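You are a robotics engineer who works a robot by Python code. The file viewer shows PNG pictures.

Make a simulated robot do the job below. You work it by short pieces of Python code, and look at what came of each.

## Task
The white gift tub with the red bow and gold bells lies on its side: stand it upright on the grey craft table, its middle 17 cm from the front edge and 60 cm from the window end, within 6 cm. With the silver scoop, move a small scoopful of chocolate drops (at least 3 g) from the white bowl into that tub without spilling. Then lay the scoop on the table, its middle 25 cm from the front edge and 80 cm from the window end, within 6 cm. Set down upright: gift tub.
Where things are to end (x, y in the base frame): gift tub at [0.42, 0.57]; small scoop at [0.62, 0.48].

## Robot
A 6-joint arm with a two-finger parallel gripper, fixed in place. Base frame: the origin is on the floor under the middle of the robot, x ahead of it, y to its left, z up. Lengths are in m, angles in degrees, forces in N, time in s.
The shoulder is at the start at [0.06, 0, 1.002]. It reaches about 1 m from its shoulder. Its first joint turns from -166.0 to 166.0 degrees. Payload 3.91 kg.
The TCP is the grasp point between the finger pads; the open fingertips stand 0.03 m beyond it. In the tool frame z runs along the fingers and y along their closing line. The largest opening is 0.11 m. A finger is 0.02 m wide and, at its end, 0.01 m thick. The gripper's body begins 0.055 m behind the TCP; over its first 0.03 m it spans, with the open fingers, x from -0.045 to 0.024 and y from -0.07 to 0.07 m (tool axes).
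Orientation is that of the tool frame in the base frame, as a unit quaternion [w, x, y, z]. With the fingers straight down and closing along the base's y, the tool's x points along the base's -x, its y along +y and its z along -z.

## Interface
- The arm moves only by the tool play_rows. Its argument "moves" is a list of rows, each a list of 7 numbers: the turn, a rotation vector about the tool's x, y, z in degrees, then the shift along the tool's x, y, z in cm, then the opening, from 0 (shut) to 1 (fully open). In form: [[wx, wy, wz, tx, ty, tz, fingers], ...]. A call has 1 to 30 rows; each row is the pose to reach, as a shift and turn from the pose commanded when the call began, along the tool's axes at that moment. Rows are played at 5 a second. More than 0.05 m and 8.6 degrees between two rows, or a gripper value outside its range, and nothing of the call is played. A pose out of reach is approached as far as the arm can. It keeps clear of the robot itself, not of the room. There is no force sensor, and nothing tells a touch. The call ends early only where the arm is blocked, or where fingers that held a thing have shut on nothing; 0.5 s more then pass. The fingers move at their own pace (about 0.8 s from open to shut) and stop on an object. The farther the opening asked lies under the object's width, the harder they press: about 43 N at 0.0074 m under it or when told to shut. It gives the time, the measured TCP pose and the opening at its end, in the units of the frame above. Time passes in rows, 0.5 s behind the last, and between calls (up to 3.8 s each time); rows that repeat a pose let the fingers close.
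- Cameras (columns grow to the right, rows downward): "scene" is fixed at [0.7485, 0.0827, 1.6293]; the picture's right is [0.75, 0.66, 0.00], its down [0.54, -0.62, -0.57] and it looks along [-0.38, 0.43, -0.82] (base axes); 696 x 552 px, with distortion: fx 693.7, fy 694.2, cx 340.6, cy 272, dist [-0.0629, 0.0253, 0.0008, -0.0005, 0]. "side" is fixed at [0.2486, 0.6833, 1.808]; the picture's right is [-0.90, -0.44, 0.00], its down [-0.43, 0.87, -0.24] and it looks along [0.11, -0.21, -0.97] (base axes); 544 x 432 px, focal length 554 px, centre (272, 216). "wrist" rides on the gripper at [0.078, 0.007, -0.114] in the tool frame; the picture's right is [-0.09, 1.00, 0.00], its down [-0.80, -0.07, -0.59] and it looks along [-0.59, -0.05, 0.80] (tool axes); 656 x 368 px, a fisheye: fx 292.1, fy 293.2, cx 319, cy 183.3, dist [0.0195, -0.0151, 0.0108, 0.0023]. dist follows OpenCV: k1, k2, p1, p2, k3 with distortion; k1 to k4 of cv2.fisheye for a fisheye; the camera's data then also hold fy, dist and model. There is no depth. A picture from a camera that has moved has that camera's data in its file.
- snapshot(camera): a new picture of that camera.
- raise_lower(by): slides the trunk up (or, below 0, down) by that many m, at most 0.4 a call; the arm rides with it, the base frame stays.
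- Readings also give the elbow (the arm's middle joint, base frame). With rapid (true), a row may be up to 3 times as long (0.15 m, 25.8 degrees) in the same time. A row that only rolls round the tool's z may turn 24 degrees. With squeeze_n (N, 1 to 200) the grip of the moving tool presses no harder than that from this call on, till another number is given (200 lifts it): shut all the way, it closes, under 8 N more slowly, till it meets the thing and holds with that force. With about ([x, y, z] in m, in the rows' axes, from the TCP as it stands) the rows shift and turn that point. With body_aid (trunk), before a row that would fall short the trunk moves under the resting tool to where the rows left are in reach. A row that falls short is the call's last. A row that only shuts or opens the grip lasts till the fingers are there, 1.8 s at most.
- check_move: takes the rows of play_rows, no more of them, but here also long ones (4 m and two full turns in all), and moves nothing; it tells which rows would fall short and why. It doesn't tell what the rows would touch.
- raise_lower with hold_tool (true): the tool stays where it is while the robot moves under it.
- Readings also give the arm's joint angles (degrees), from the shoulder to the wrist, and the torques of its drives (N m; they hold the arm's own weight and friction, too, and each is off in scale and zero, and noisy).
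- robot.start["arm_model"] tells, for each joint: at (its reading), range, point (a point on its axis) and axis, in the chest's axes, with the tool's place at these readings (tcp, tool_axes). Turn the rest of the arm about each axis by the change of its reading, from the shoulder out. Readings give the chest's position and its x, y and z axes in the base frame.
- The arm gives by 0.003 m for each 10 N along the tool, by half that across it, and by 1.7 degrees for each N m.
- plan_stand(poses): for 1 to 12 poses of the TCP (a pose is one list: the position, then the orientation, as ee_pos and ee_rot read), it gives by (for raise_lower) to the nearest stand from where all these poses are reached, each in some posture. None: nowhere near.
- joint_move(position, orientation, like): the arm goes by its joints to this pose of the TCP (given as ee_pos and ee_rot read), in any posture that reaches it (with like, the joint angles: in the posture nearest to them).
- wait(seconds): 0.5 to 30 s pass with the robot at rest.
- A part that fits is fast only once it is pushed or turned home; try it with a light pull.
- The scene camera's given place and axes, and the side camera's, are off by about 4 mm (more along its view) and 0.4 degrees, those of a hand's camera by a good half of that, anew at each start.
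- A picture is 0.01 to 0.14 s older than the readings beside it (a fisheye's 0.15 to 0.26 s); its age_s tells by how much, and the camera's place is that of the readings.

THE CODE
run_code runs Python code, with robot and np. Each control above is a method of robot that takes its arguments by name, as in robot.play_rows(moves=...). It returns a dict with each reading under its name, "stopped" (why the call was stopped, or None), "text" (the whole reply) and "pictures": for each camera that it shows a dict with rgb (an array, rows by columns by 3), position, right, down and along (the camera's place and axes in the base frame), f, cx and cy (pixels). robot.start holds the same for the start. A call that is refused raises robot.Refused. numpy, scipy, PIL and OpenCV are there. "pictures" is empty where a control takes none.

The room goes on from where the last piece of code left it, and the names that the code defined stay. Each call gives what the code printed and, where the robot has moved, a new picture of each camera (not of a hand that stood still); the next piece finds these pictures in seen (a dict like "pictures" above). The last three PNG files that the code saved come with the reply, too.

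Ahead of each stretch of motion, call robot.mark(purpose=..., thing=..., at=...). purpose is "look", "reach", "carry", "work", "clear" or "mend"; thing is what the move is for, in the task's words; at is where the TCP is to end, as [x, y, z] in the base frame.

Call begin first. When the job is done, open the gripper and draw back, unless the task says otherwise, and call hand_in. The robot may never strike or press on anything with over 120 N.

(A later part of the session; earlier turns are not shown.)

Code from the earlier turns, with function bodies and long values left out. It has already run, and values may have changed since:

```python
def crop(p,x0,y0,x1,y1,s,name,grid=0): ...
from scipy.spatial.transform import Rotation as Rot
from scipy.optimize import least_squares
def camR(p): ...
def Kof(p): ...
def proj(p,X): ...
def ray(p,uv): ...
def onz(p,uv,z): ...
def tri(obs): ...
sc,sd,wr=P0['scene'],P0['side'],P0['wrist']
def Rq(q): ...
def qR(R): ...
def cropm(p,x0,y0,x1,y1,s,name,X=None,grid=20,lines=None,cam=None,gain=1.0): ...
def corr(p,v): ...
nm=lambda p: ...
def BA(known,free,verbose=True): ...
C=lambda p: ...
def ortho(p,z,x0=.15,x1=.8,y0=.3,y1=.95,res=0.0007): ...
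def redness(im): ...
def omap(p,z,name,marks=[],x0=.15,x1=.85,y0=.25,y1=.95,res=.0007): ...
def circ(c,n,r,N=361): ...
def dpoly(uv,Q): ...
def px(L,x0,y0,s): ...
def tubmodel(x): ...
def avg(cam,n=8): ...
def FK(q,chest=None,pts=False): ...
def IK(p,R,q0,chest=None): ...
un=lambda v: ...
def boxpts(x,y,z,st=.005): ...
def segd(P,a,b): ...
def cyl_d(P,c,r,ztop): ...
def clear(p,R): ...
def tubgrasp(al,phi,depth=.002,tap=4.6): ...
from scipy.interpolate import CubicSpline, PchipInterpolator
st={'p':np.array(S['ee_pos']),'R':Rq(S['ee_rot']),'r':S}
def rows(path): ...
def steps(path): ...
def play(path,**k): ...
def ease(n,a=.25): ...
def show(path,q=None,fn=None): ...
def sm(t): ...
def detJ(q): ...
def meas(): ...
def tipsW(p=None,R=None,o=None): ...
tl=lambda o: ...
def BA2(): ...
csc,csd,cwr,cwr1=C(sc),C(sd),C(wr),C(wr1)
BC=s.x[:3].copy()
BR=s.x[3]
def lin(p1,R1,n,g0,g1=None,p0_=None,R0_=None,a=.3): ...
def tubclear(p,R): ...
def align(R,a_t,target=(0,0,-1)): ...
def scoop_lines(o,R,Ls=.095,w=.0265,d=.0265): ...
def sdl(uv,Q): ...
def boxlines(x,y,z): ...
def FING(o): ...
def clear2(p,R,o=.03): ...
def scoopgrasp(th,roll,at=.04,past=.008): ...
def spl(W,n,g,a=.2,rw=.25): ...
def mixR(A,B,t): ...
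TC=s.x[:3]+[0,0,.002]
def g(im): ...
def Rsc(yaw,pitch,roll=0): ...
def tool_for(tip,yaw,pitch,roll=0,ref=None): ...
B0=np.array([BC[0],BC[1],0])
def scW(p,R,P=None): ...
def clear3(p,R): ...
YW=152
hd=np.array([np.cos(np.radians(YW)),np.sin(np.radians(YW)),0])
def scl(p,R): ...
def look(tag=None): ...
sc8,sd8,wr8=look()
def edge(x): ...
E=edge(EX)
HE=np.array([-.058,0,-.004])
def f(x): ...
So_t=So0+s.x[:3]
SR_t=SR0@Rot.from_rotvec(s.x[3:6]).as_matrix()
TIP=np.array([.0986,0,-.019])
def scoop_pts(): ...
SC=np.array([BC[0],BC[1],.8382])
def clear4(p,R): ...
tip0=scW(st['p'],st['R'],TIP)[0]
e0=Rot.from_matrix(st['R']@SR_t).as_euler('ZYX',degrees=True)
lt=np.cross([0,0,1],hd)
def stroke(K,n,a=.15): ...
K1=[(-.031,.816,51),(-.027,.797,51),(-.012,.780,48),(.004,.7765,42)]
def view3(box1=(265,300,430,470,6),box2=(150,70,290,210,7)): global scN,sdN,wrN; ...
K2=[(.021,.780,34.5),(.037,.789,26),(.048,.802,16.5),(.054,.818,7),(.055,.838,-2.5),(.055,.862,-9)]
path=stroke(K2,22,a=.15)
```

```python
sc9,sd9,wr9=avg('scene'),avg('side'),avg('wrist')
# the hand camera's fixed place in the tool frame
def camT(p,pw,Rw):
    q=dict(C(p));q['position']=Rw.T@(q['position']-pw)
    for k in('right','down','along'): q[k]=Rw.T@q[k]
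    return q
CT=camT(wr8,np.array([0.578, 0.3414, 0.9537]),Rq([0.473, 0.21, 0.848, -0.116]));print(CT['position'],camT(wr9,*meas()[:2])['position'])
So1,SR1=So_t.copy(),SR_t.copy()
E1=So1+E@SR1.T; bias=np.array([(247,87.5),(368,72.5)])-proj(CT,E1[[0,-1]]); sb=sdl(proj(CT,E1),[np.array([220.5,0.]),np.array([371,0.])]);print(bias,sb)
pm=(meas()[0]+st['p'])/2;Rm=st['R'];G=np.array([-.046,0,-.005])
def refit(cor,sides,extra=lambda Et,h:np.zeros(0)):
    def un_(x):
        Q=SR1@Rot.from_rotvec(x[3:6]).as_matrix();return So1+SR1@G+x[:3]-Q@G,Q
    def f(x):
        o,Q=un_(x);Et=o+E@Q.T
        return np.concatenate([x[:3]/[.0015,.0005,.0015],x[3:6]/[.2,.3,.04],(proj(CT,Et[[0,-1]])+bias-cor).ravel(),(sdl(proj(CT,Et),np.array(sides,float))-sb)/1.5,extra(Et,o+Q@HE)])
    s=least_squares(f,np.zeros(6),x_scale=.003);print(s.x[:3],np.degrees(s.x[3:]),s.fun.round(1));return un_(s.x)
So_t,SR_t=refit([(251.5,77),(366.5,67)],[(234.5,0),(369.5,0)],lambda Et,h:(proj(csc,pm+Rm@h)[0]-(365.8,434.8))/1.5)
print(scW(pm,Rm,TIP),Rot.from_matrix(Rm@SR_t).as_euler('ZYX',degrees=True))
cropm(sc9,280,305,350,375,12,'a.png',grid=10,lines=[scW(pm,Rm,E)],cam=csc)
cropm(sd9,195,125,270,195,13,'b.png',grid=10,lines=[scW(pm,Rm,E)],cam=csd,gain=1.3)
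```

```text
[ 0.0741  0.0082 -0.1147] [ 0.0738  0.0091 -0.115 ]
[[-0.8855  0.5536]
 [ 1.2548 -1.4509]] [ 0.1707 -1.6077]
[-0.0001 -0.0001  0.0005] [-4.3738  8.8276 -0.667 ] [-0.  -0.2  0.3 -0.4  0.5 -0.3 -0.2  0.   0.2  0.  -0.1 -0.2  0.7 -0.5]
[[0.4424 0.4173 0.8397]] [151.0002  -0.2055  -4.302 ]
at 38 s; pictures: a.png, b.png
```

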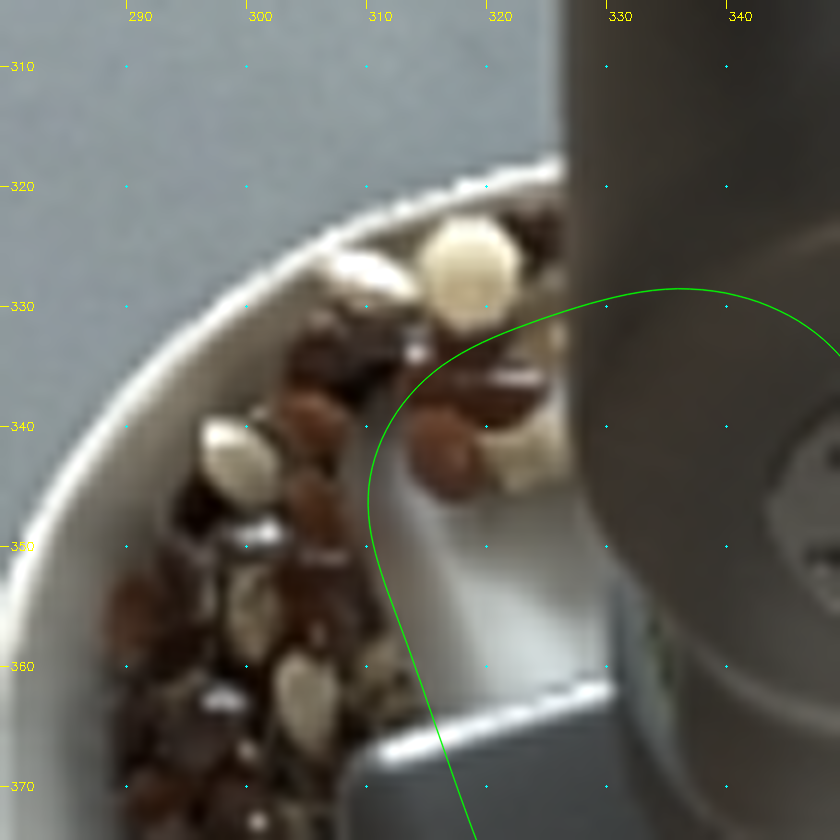

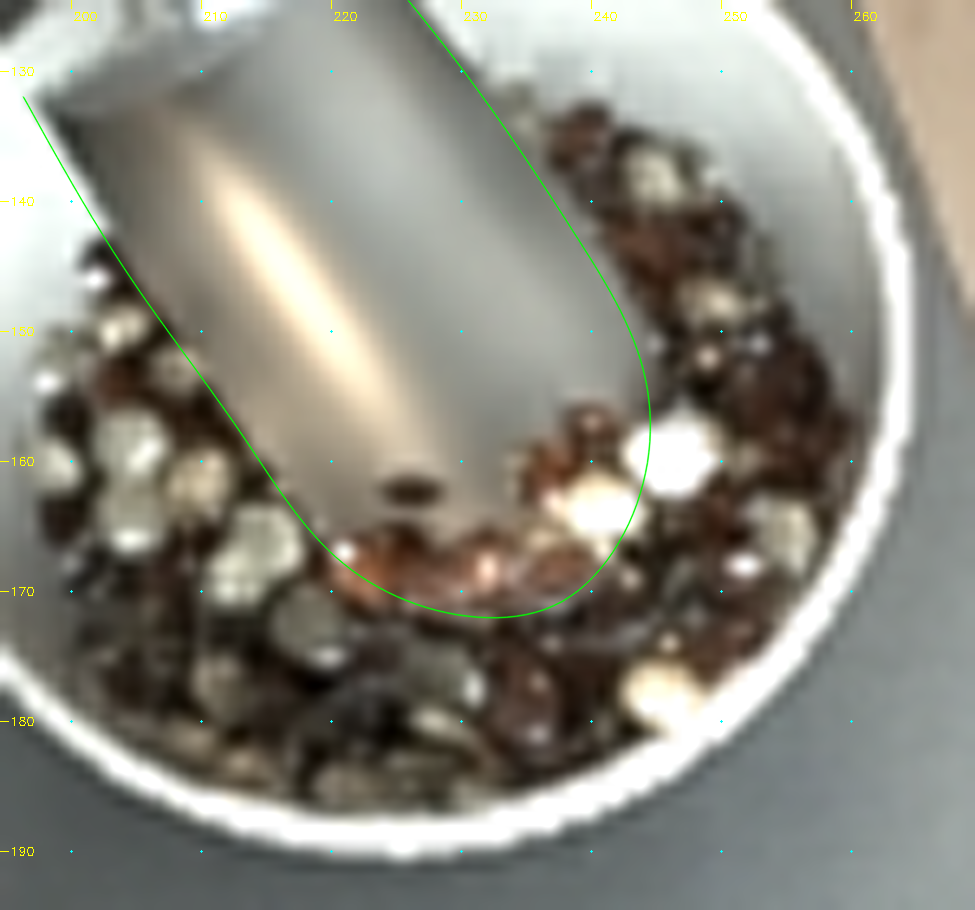

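```python
BC0=BC.copy(); BC=BC+[-.003,.002,0]; B0=np.array([BC[0],BC[1],0]); SC=np.array([BC[0],BC[1],.8382])
path=stroke([(.048,.872,-12),(.042,.910,-26)],12,a=.3)
show(path[1::2],fn=clear4)
robot.mark(purpose='work',thing='chocolate drops',at=path[-1][0].tolist())
r=play(path); view3(box2=(170,90,270,195,9))
```

```text
[0.5623 0.3492 0.8765] 0 [-41.  54.   0.  65.  -1.  62.  71.] 0.0 {'wall': 9.0, 'rim': 0.0172, 'hand': 0.105, 'tub': 0.134, 'low': 0.8337}
[0.566  0.3485 0.8782] 0 [-40.  56.   0.  60.   3.  69.  67.] 0.0 {'wall': 9.0, 'rim': 0.0204, 'hand': 0.107, 'tub': 0.145, 'low': 0.8391}
[0.569  0.3475 0.8799] 0 [-38.  58.   0.  55.   8.  76.  63.] 0.0 {'wall': 9.0, 'rim': 0.0239, 'hand': 0.111, 'tub': 0.161, 'low': 0.8442}
[0.5708 0.3465 0.8814] 0 [-36.  59.   0.  52.  13.  81.  60.] 0.0 {'wall': 9.0, 'rim': 0.0269, 'hand': 0.114, 'tub': 0.177, 'low': 0.8439}
[0.5717 0.3461 0.8825] 0 [-34.  61.   0.  49.  17.  85.  58.] 0.0 {'wall': 9.0, 'rim': 0.0287, 'hand': 0.116, 'tub': 0.189, 'low': 0.8438}
[0.5718 0.346  0.8829] 0 [-34.  61.   0.  48.  18.  87.  57.] 0.0 {'wall': 9.0, 'rim': 0.0291, 'hand': 0.116, 'tub': 0.193, 'low': 0.8439}
clock: 41.0
ee_pos: [0.5729, 0.3449, 0.8835]
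ee_rot: [-0.205, 0.227, 0.952, 0.009]
opening: 0.0153
joint angles: [-33.8, 60.8, 0.0, 48.1, 17.9, 87.0, 57.3]
joint torques: [0.32, -38.93, 0.01, -9.31, -0.69, 0.28, 0.08]
elbow: [0.3526, 0.1937, 1.2552]
joints allow a turn about the tool's z of: [110.0, -230.0]
trunk travel left (down, up): [-0.417, 0.123]
chest position: [0.0011, 0.0003, 1.002]
chest axes: [[1.0, 0.0, -0.0016], [0.0, 1.0, -0.0014], [0.0016, 0.0014, 1.0]]
err mm [ 1.1235 -1.1146  0.5787] deg [-0.1119 -0.0247  0.1916] None
at 42 s; pictures: scene, wrist, side, a.png, b.png, c.png
```

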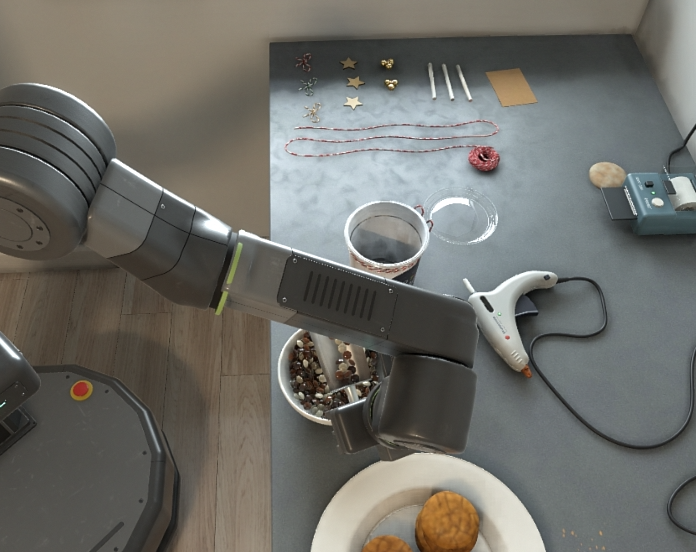

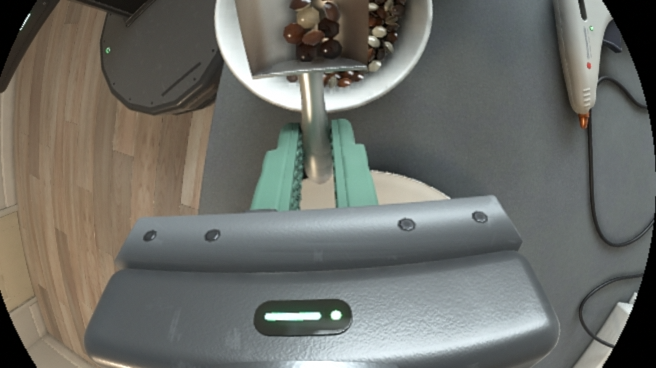

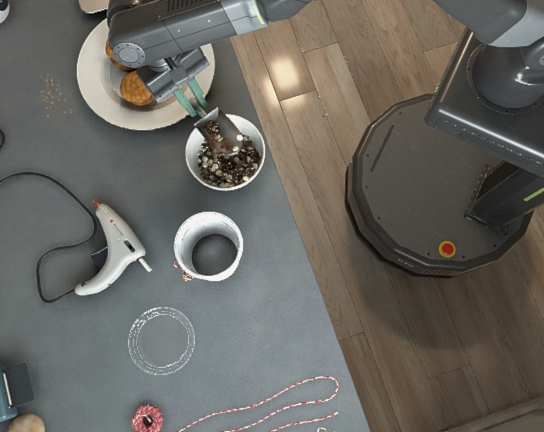

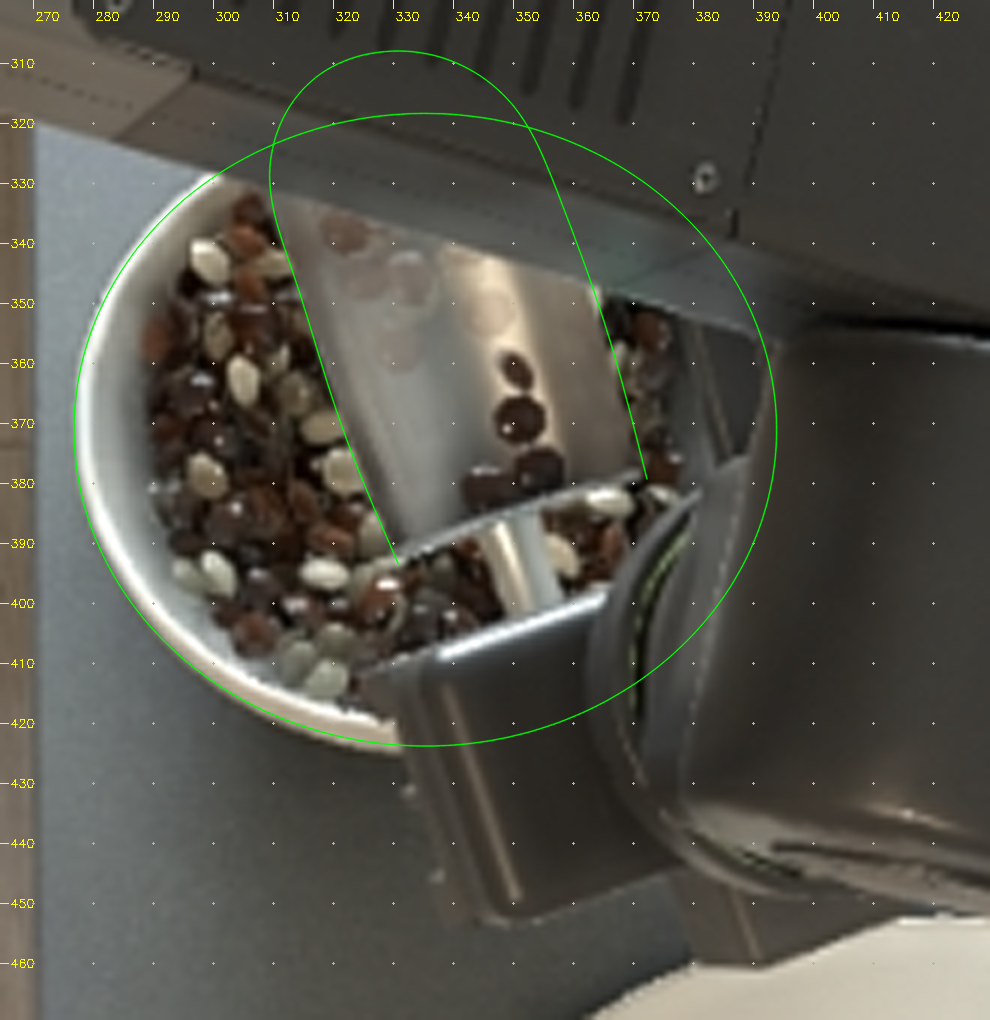

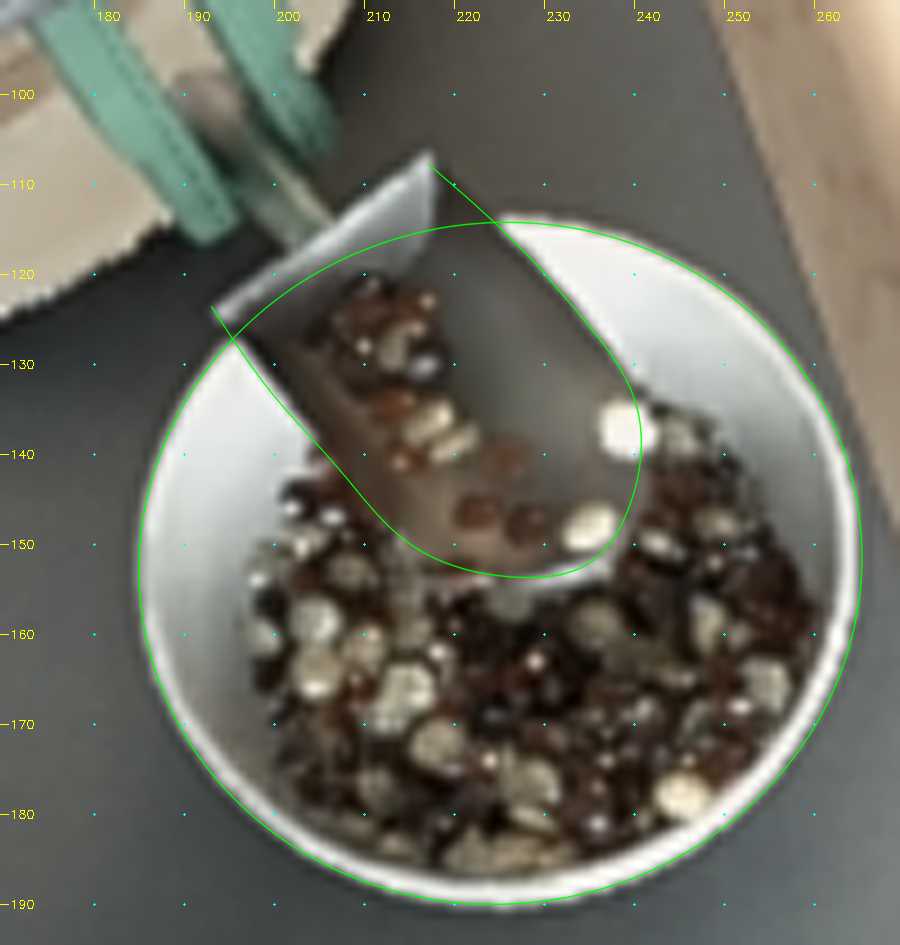

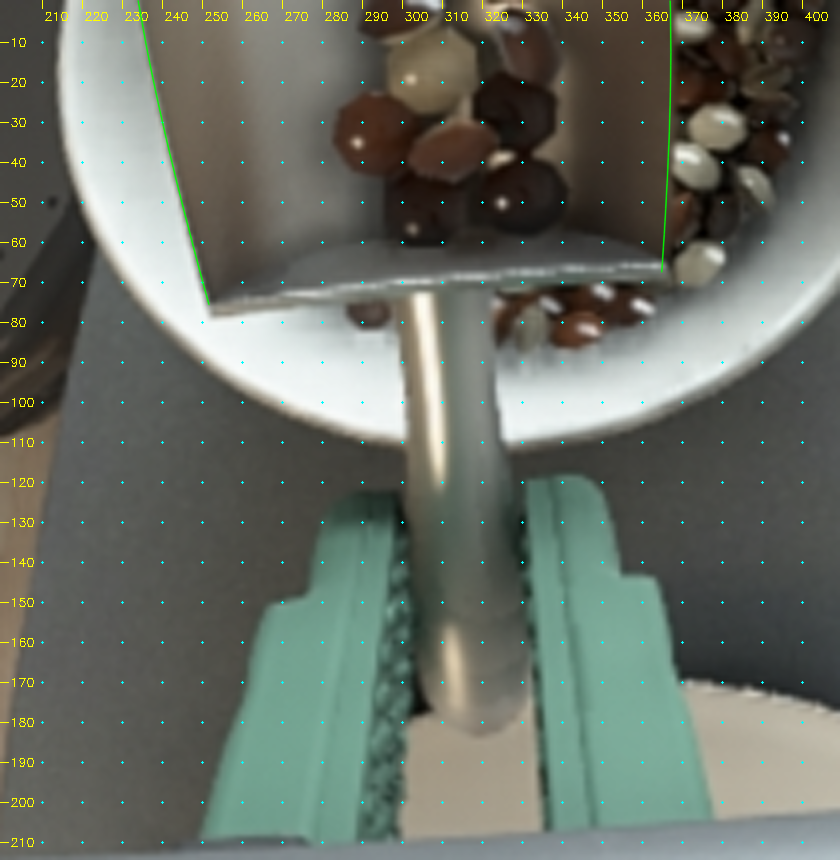

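```python
scA,sdA,wrA=avg('scene'),avg('side'),avg('wrist')
cropm(scA,300,320,385,405,12,'a.png',grid=10,gain=1.4)
cropm(sdA,185,100,250,165,15,'b.png',grid=10,gain=1.7)
cropm(wrA,240,0,380,90,8,'c.png',grid=10,gain=1.8)
```

```text
at 42 s; pictures: a.png, b.png, c.png
```

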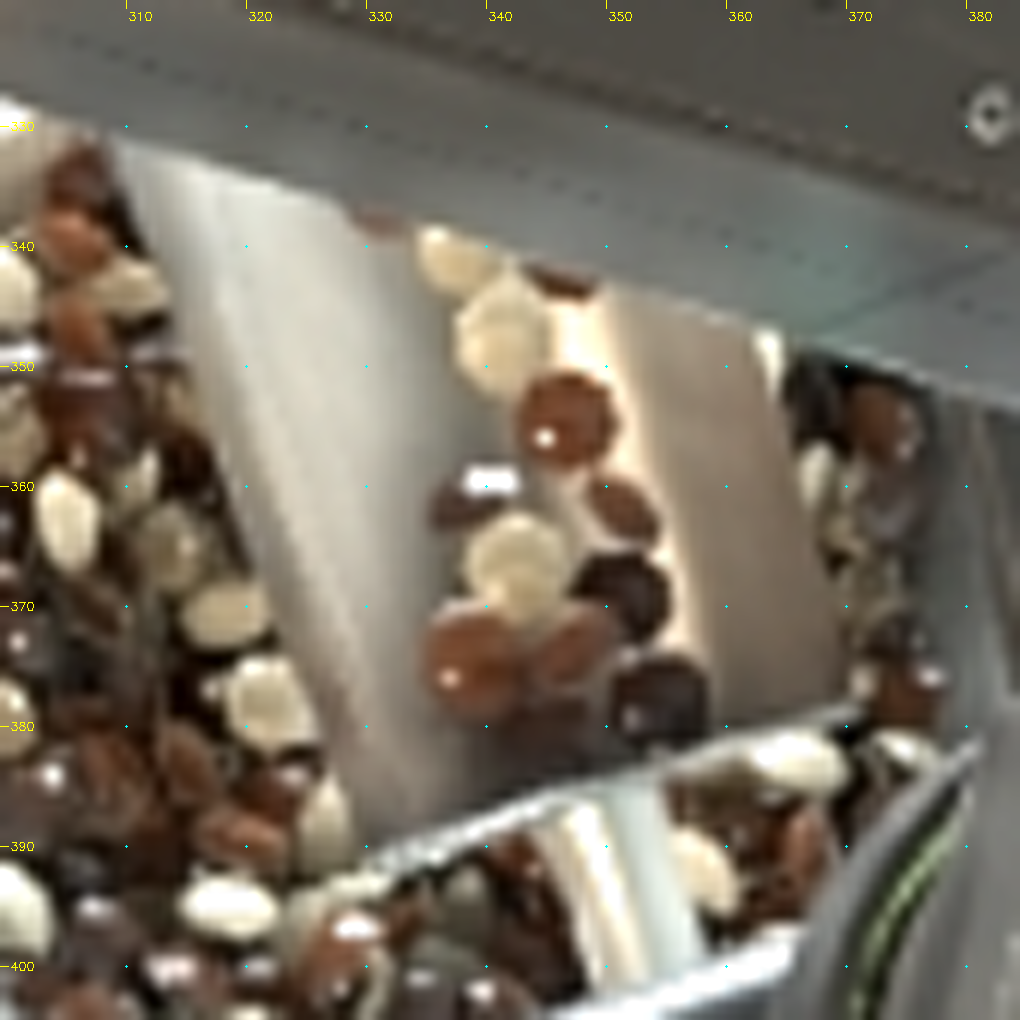

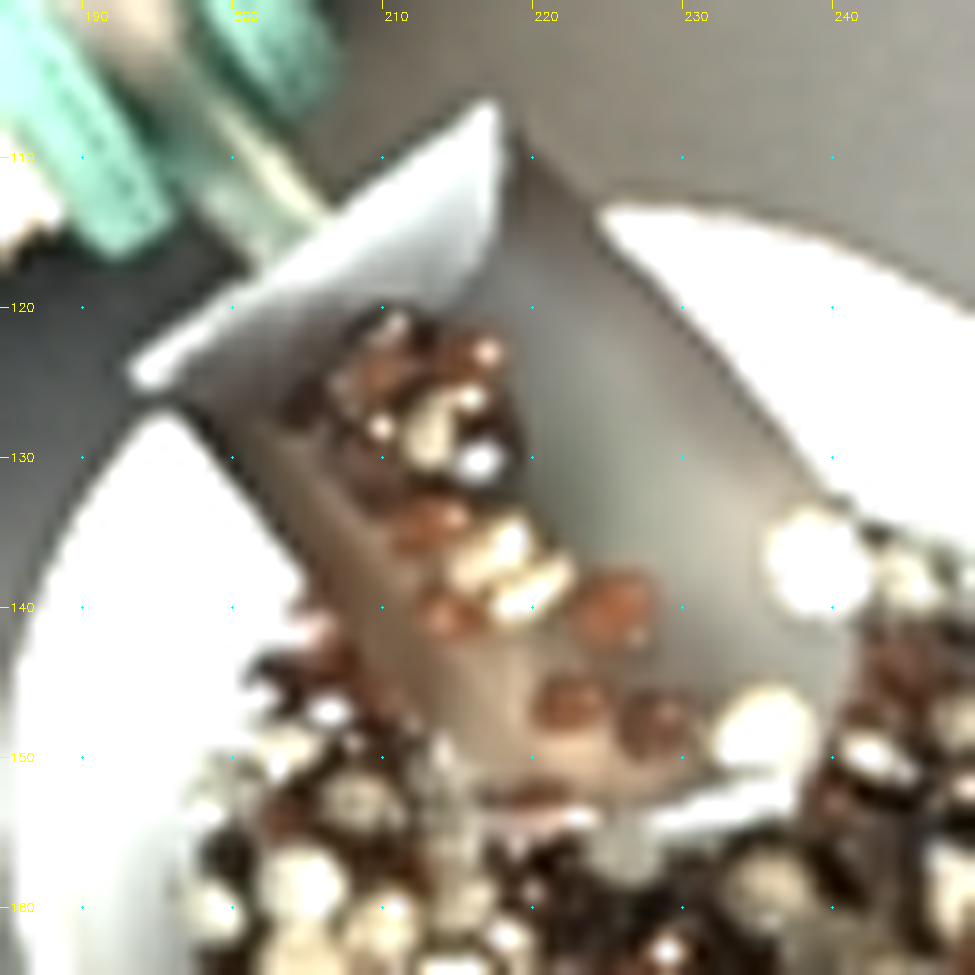

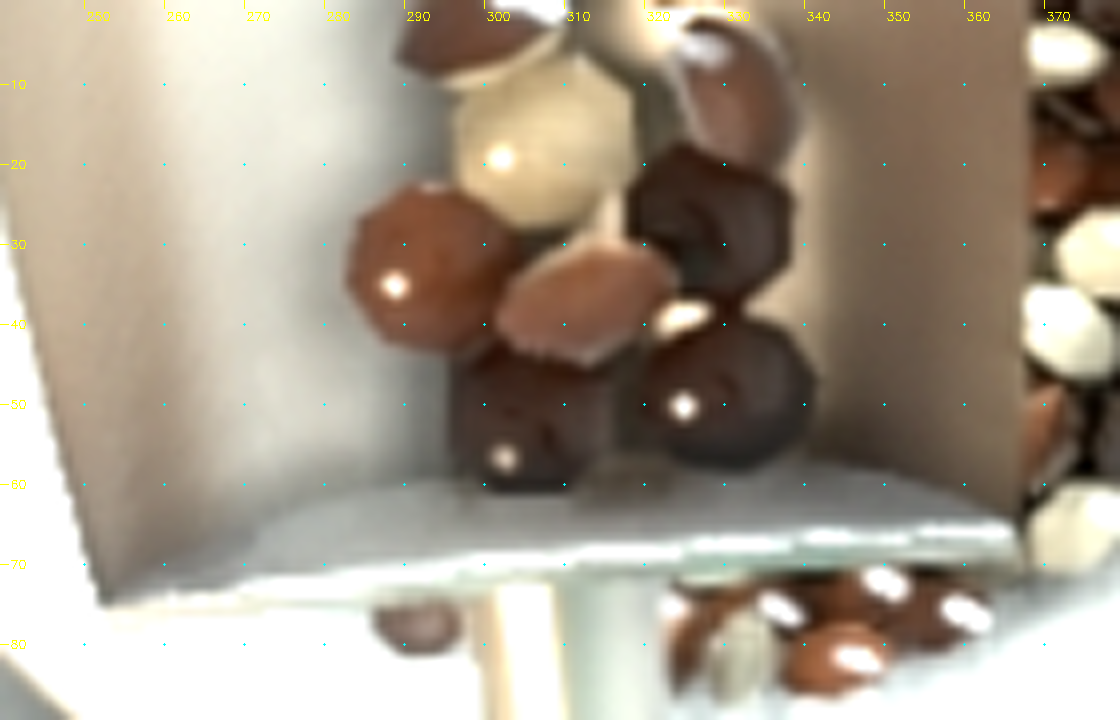

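```python
p1,R1=tool_for(B0+hd*.042+[0,0,.932],YW,-27,20)
path=lin(p1,R1,7,0,a=.35); show(path[-1:],fn=clear4)
robot.mark(purpose='work',thing='chocolate drops',at=p1.tolist())
r=play(path)
for _ in range(3): robot.snapshot(camera='side')
scA,sdA,wrA=look()
cropm(scA,290,290,395,405,9,'a.png',grid=10,gain=1.3)
cropm(sdA,180,95,255,170,13,'b.png',grid=10,gain=1.5)
```

```text
[0.5761 0.358  0.9   ] 0.0 [-38.  71.   0.  28.  10. 113.  61.] 0.0 {'wall': 9.0, 'rim': 0.0421, 'hand': 0.117, 'tub': 0.177, 'low': 0.8624}
clock: 43.8
ee_pos: [0.578, 0.3579, 0.9014]
ee_rot: [-0.25, 0.179, 0.939, -0.153]
opening: 0.0154
joint angles: [-37.4, 70.8, 0.0, 28.2, 10.2, 113.5, 60.4]
joint torques: [-0.34, -42.74, -0.01, -9.88, -1.08, 0.57, 0.06]
elbow: [0.3705, 0.2385, 1.1924]
joints allow a turn about the tool's z of: [110.0, -230.0]
trunk travel left (down, up): [-0.417, 0.123]
chest position: [0.0012, 0.0006, 1.002]
chest axes: [[1.0, 0.0, -0.0017], [0.0, 1.0, -0.0017], [0.0017, 0.0017, 1.0]]
err mm [ 1.8628 -0.0513  1.3922] deg [-0.2038  0.1399  0.0732] None
at 45 s; pictures: scene, wrist, side, a.png, b.png
```

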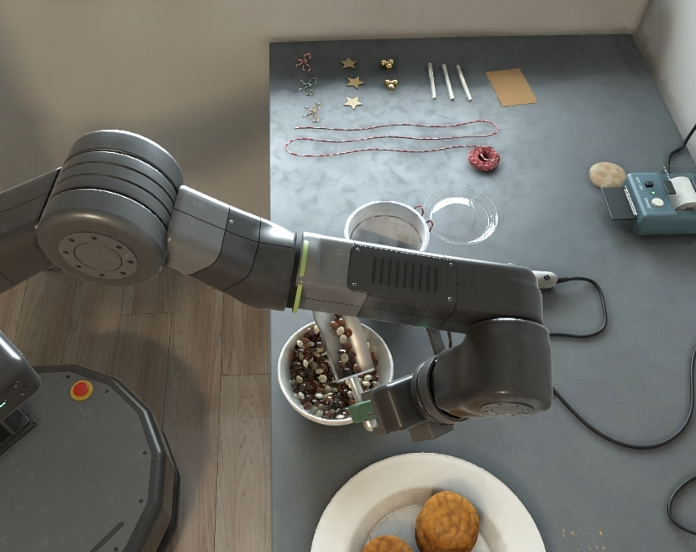

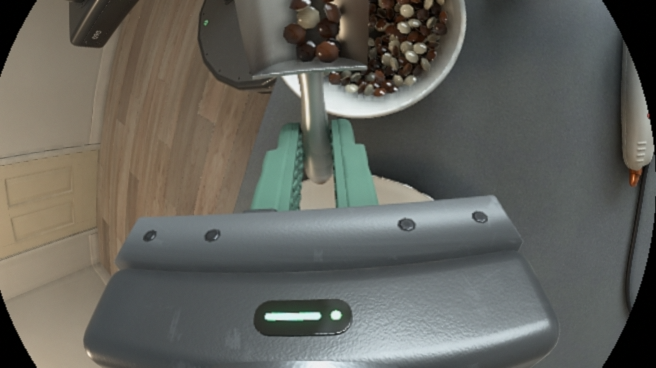

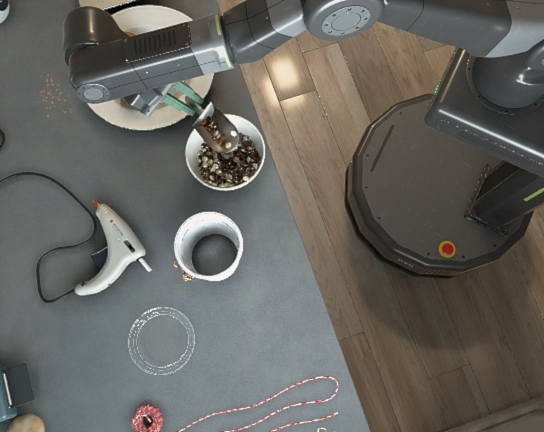

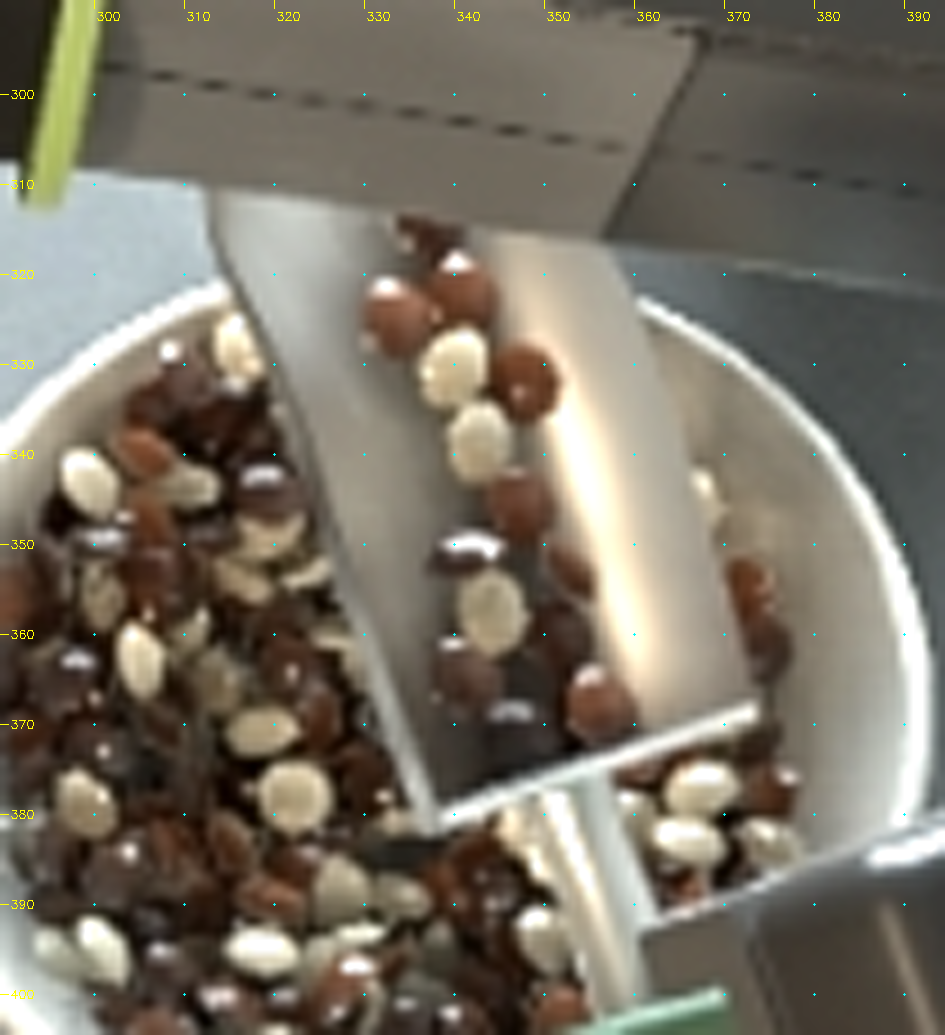

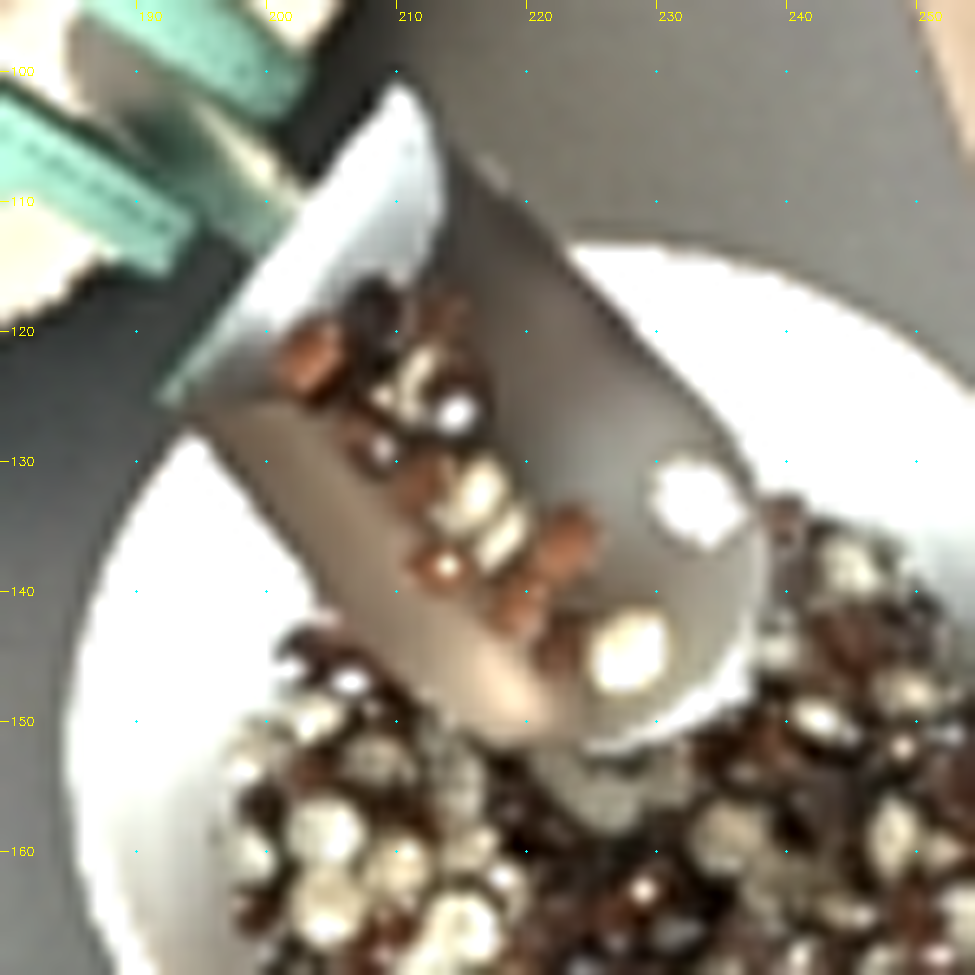

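```python
def camS(p,pw,Rw):
    Q=Rw@SR_t;o=pw+Rw@So_t;q=dict(C(p));q['position']=Q.T@(q['position']-o)
    for k in('right','down','along'): q[k]=Q.T@q[k]
    return q
Pa=(np.array([0.5625, 0.3493, 0.8765]),Rq([0.019, 0.251, 0.968, -0.01]));Pb=(np.array([0.5729, 0.3455, 0.8835]),Rq([-0.205, 0.227, 0.952, 0.009]));Pc=(np.array([0.5775, 0.3579, 0.901]),Rq([-0.25, 0.179, 0.939, -0.153]))
o=[(camS(sc,*Pa),(318.5,327)),(camS(sd,*Pa),(246,159.5)),(camS(sd,*Pb),(239,137)),(camS(sd,*Pc),(233,133))]
print(tri(o[:2]),tri(o[:3]),tri(o))
o=[(camS(sd,*Pa),(240.5,163.5)),(camS(sd,*Pb),(235.5,148)),(camS(sd,*Pc),(228,144.7))];print(tri(o))
scA,sdA,wrA=look()
cropm(sdA,180,95,255,170,13,'b.png',grid=10,gain=1.2,lines=[scW(*Pc,E)],cam=csd)
```

```text
(array([0.0953, 0.013 , 0.006 ]), [[-4.0, -0.2], [-2.8, 0.7]]) (array([0.096 , 0.0148, 0.0043]), [[-5.4, 0.5], [-1.8, 0.8], [-2.0, 0.6]]) (array([0.096 , 0.0159, 0.003 ]), [[-6.1, 1.3], [-1.3, 0.8], [-1.2, 0.7], [-1.6, 0.9]])
(array([ 0.097 ,  0.0034, -0.0075]), [[-1.3, 2.9], [-1.6, -1.8], [2.4, -2.0]])
at 45 s; pictures: b.png
```

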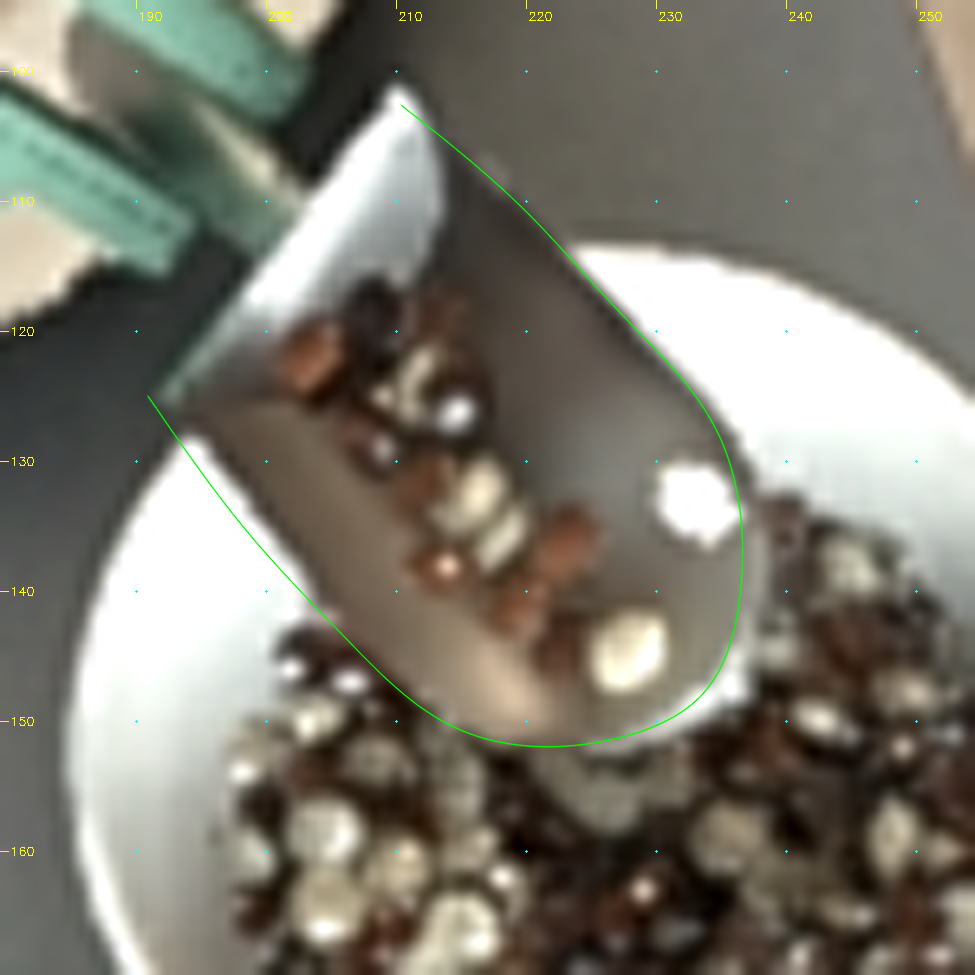

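```python
T0=np.array([TC[0],TC[1],0])
def clear5(p,R):
    A=np.vstack([scW(p,R),p+FING(.016)@R.T]);rr=np.hypot(A[:,0]-TC[0],A[:,1]-TC[1])
    return dict(rim=round((np.hypot(rr-.0555,np.maximum(A[:,2]-.884,0))-.003).min(),4),hand=clear2(p,R)['tub'])
p2,R2=tool_for(T0-hd*.002+[0,0,.938],YW,-20,5)
path=lin(p2,R2,16,0,a=.4); show(path[1::2],fn=clear5)
c=robot.check_move(moves=rows(path))['text'];print(c)
if 'every row' in c:
    robot.mark(purpose='carry',thing='chocolate drops',at=p2.tolist())
    r=play(path)
    scA,sdA,wrA=look()
    cropm(scA,265,180,485,440,4,'a.png',grid=20,gain=1.1)
    cropm(sdA,145,170,270,295,8,'b.png',grid=10,gain=1.1)
```

```text
[0.5752 0.3628 0.9008] 0.0 [-38.  71.   0.  28.  11. 113.  61.] 0.0 {'rim': 0.096, 'hand': 0.174}
[0.5725 0.3772 0.9033] 0.0 [-39.  71.   0.  28.  11. 112.  62.] 0.0 {'rim': 0.0827, 'hand': 0.165}
[0.5679 0.4013 0.9075] 0.0 [-40.  71.   0.  26.  12. 110.  65.] 0.0 {'rim': 0.0622, 'hand': 0.153}
[0.5621 0.4319 0.9127] 0.0 [-42.  70.   0.  25.  13. 108.  68.] 0.0 {'rim': 0.0418, 'hand': 0.14}
[0.5563 0.4625 0.918 ] 0.0 [-44.  71.   0.  23.  14. 106.  71.] 0.0 {'rim': 0.0304, 'hand': 0.131}
[0.5517 0.4866 0.9221] 0.0 [-46.  71.   0.  21.  14. 104.  73.] 0.0 {'rim': 0.0249, 'hand': 0.127}
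[0.549  0.501  0.9246] 0.0 [-47.  71.   0.  20.  14. 103.  75.] 0.0 {'rim': 0.0228, 'hand': 0.125}
[0.5481 0.5058 0.9255] 0.0 [-47.  71.   0.  19.  14. 103.  75.] 0.0 {'rim': 0.0223, 'hand': 0.125}
every row is in reach
clock: 48.2
ee_pos: [0.5506, 0.504, 0.9257]
ee_rot: [-0.165, 0.223, 0.96, -0.047]
opening: 0.0152
joint angles: [-47.0, 71.1, 0.0, 19.3, 14.1, 103.5, 74.8]
joint torques: [0.12, -44.7, 0.01, -10.31, -0.78, 0.16, 0.07]
elbow: [0.3258, 0.2859, 1.1882]
joints allow a turn about the tool's z of: [90.0, -240.0]
trunk travel left (down, up): [-0.417, 0.123]
chest position: [0.0012, 0.0015, 1.002]
chest axes: [[1.0, 0.0, -0.0015], [0.0, 1.0, -0.0021], [0.0015, 0.0021, 1.0]]
err mm [ 2.5365 -1.7806  0.2472] deg [-0.3075  0.0211  0.1453] None
at 48 s; pictures: scene, wrist, side, a.png, b.png
```

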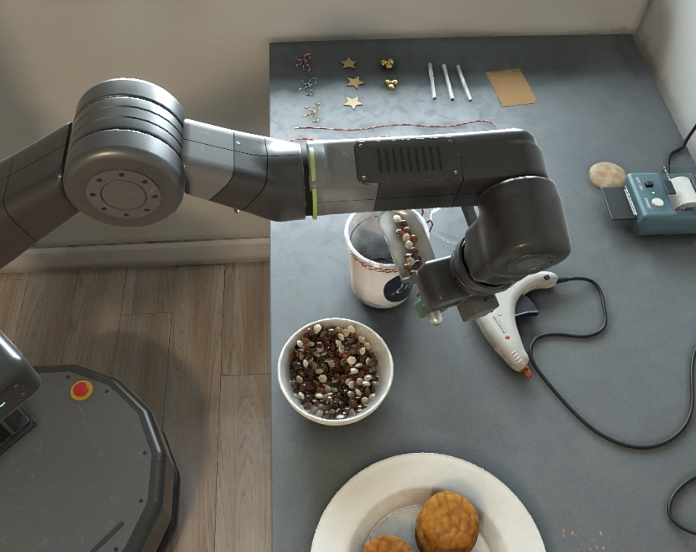

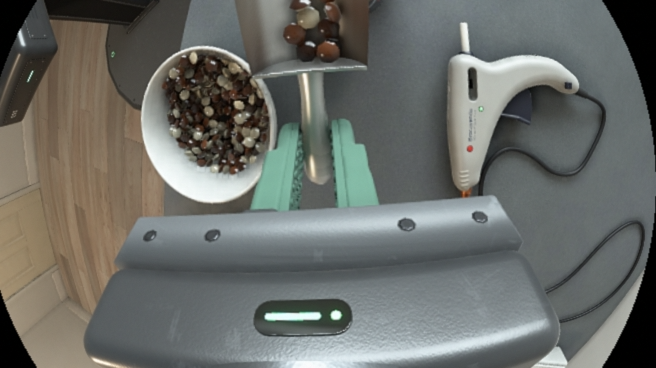

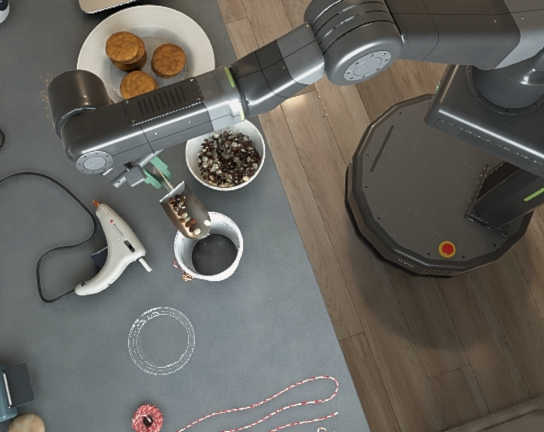

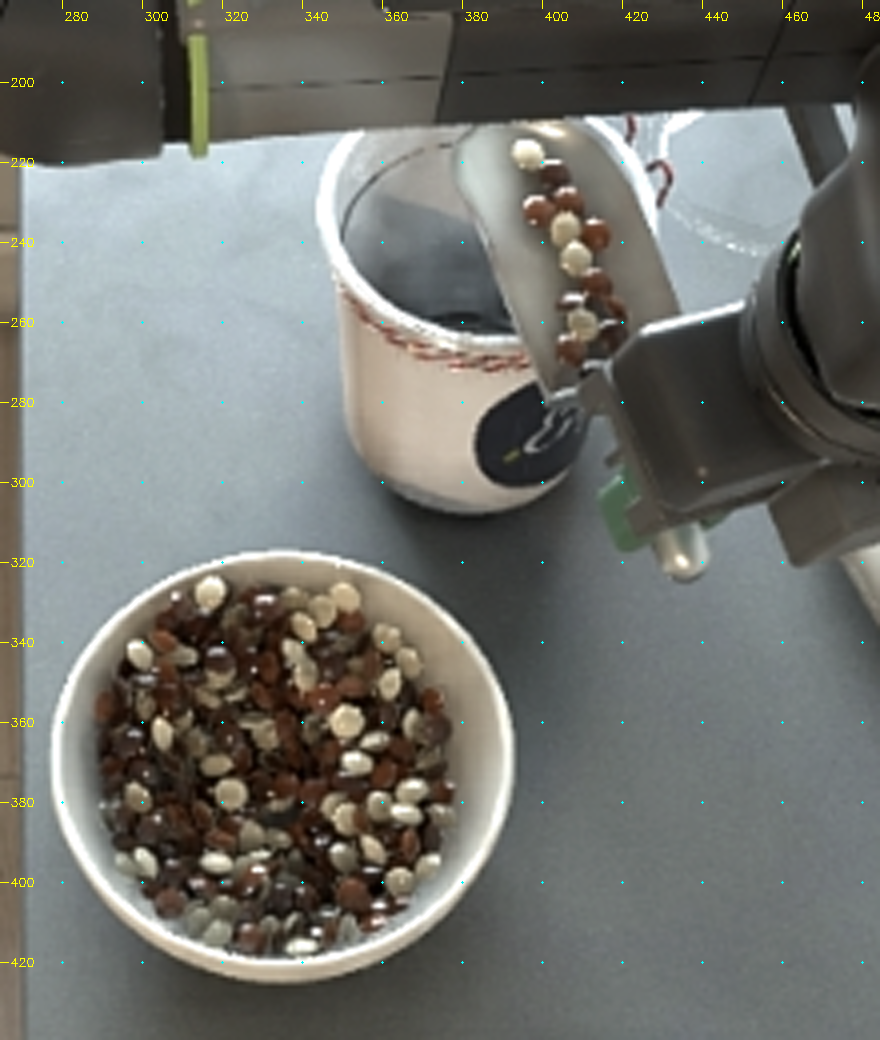

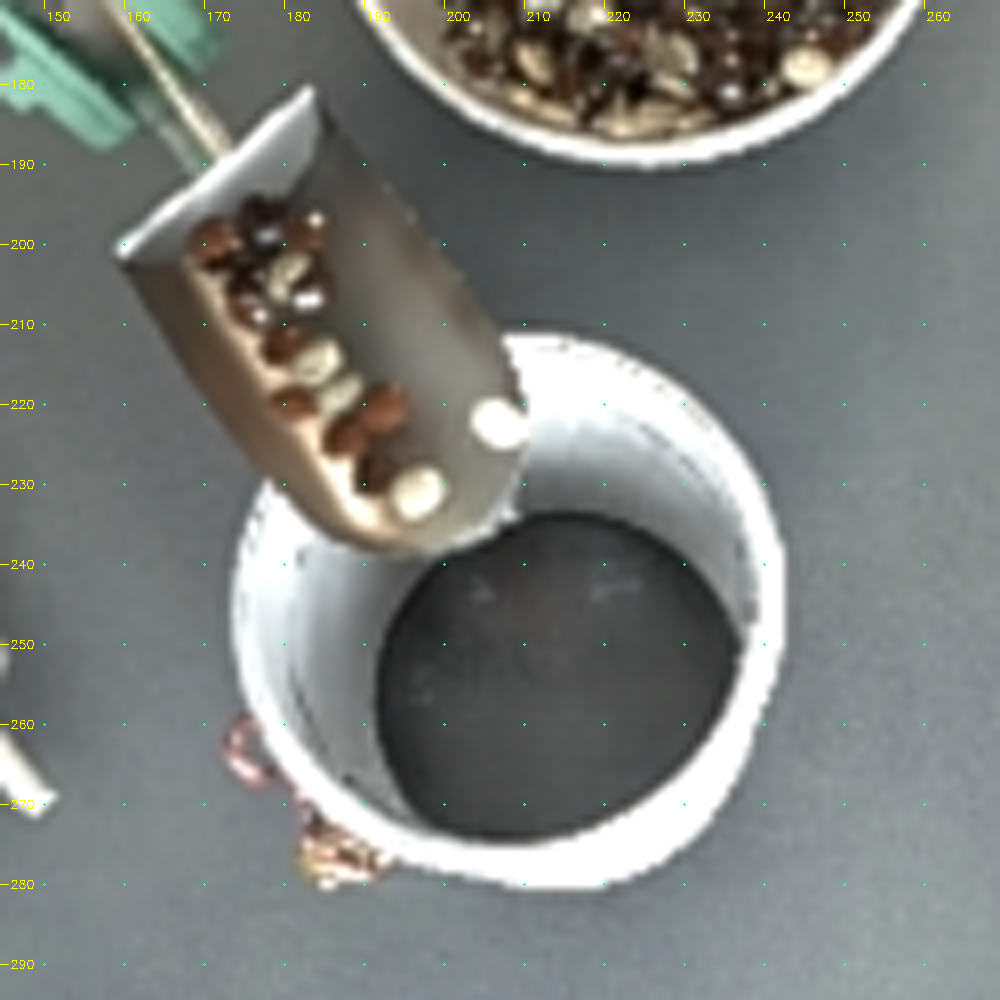

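```python
X=np.array([[-20,-.002,.938,5],[0,.002,.907,0],[20,.003,.885,0],[35,.002,.872,0],[58,0,.863,0]])
cs=PchipInterpolator(X[:,0],X[:,1:])
path=[(*tool_for(T0+hd*cs(a)[0]+[0,0,cs(a)[1]],YW,a,cs(a)[2]),0) for a in -20+78*ease(22,.2)]
print(steps(path));show(path[1::2],fn=clear5)
c=robot.check_move(moves=rows(path))['text'];print(c)
if 'every row' in c and min(clear5(p,R)['rim'] for p,R,g in path)>.009 and min(clear5(p,R)['hand'] for p,R,g in path)>.02:
    robot.mark(purpose='work',thing='chocolate drops',at=path[-1][0].tolist())
    r=play(path)
    for _ in range(3): robot.snapshot(camera='side')
    scA,sdA,wrA=look()
    cropm(scA,310,150,485,330,6,'a.png',grid=20,gain=1.1)
    cropm(sdA,130,170,270,310,7,'b.png',grid=10,gain=1.1)
```

```text
(np.float64(0.009796920642297043), np.float64(4.514856989571609))
[0.5477 0.5054 0.927 ] 0 [-48.  70.   0.  22.  13. 101.  75.] 0.0 {'rim': 0.0212, 'hand': 0.124}
[0.5457 0.5049 0.9321] 0 [-49.  67.   0.  28.   7.  94.  77.] 0.0 {'rim': 0.018, 'hand': 0.123}
[0.5412 0.5059 0.9407] 0 [-52.  63.   0.  35.  -0.  87.  80.] 0.0 {'rim': 0.014, 'hand': 0.122}
[0.535  0.5091 0.9506] 0 [-55.  61.   0.  39.  -9.  84.  85.] 0.0 {'rim': 0.0118, 'hand': 0.121}
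[0.5263 0.5137 0.961 ] 0 [-58.  60.   0.  42. -18.  82.  90.] 0.0 {'rim': 0.0109, 'hand': 0.121}
[0.5154 0.5195 0.9705] 0 [-61.  60.   0.  45. -26.  81.  96.] 0.0 {'rim': 0.0111, 'hand': 0.121}
[0.5027 0.5263 0.9787] 0 [-64.  60.   0.  47. -35.  82. 102.] 0.0 {'rim': 0.0122, 'hand': 0.115}
[0.488  0.5341 0.9873] 0 [-67.  60.   0.  49. -43.  84. 107.] 0.0 {'rim': 0.016, 'hand': 0.103}
[0.4719 0.5426 0.9942] 0 [-70.  62.   0.  50. -51.  87. 112.] 0.0 {'rim': 0.0207, 'hand': 0.091}
[0.4601 0.5489 0.9982] 0 [-72.  63.   0.  51. -56.  90. 115.] 0.0 {'rim': 0.0241, 'hand': 0.085}
[0.4561 0.5511 0.9995] 0 [-72.  63.   0.  51. -57.  91. 116.] 0.0 {'rim': 0.025, 'hand': 0.083}
every row is in reach
clock: 53.1
ee_pos: [0.4581, 0.55, 1.0014]
ee_rot: [0.481, 0.227, 0.832, -0.158]
opening: 0.0152
joint angles: [-71.9, 62.9, 0.0, 50.6, -57.3, 90.9, 115.1]
joint torques: [0.31, -40.95, 0.0, -9.11, -1.77, 0.29, 0.06]
elbow: [0.1709, 0.342, 1.2421]
joints allow a turn about the tool's z of: [50.0, -280.0]
trunk travel left (down, up): [-0.417, 0.123]
chest position: [-0.0007, 0.0021, 1.0031]
chest axes: [[1.0, 0.0, -0.0004], [0.0, 1.0, -0.0024], [0.0004, 0.0024, 1.0]]
err mm [ 2.0491 -1.0513  1.895 ] deg [-0.2081  0.1068  0.0292] None
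at 54 s; pictures: scene, wrist, side, a.png, b.png
```

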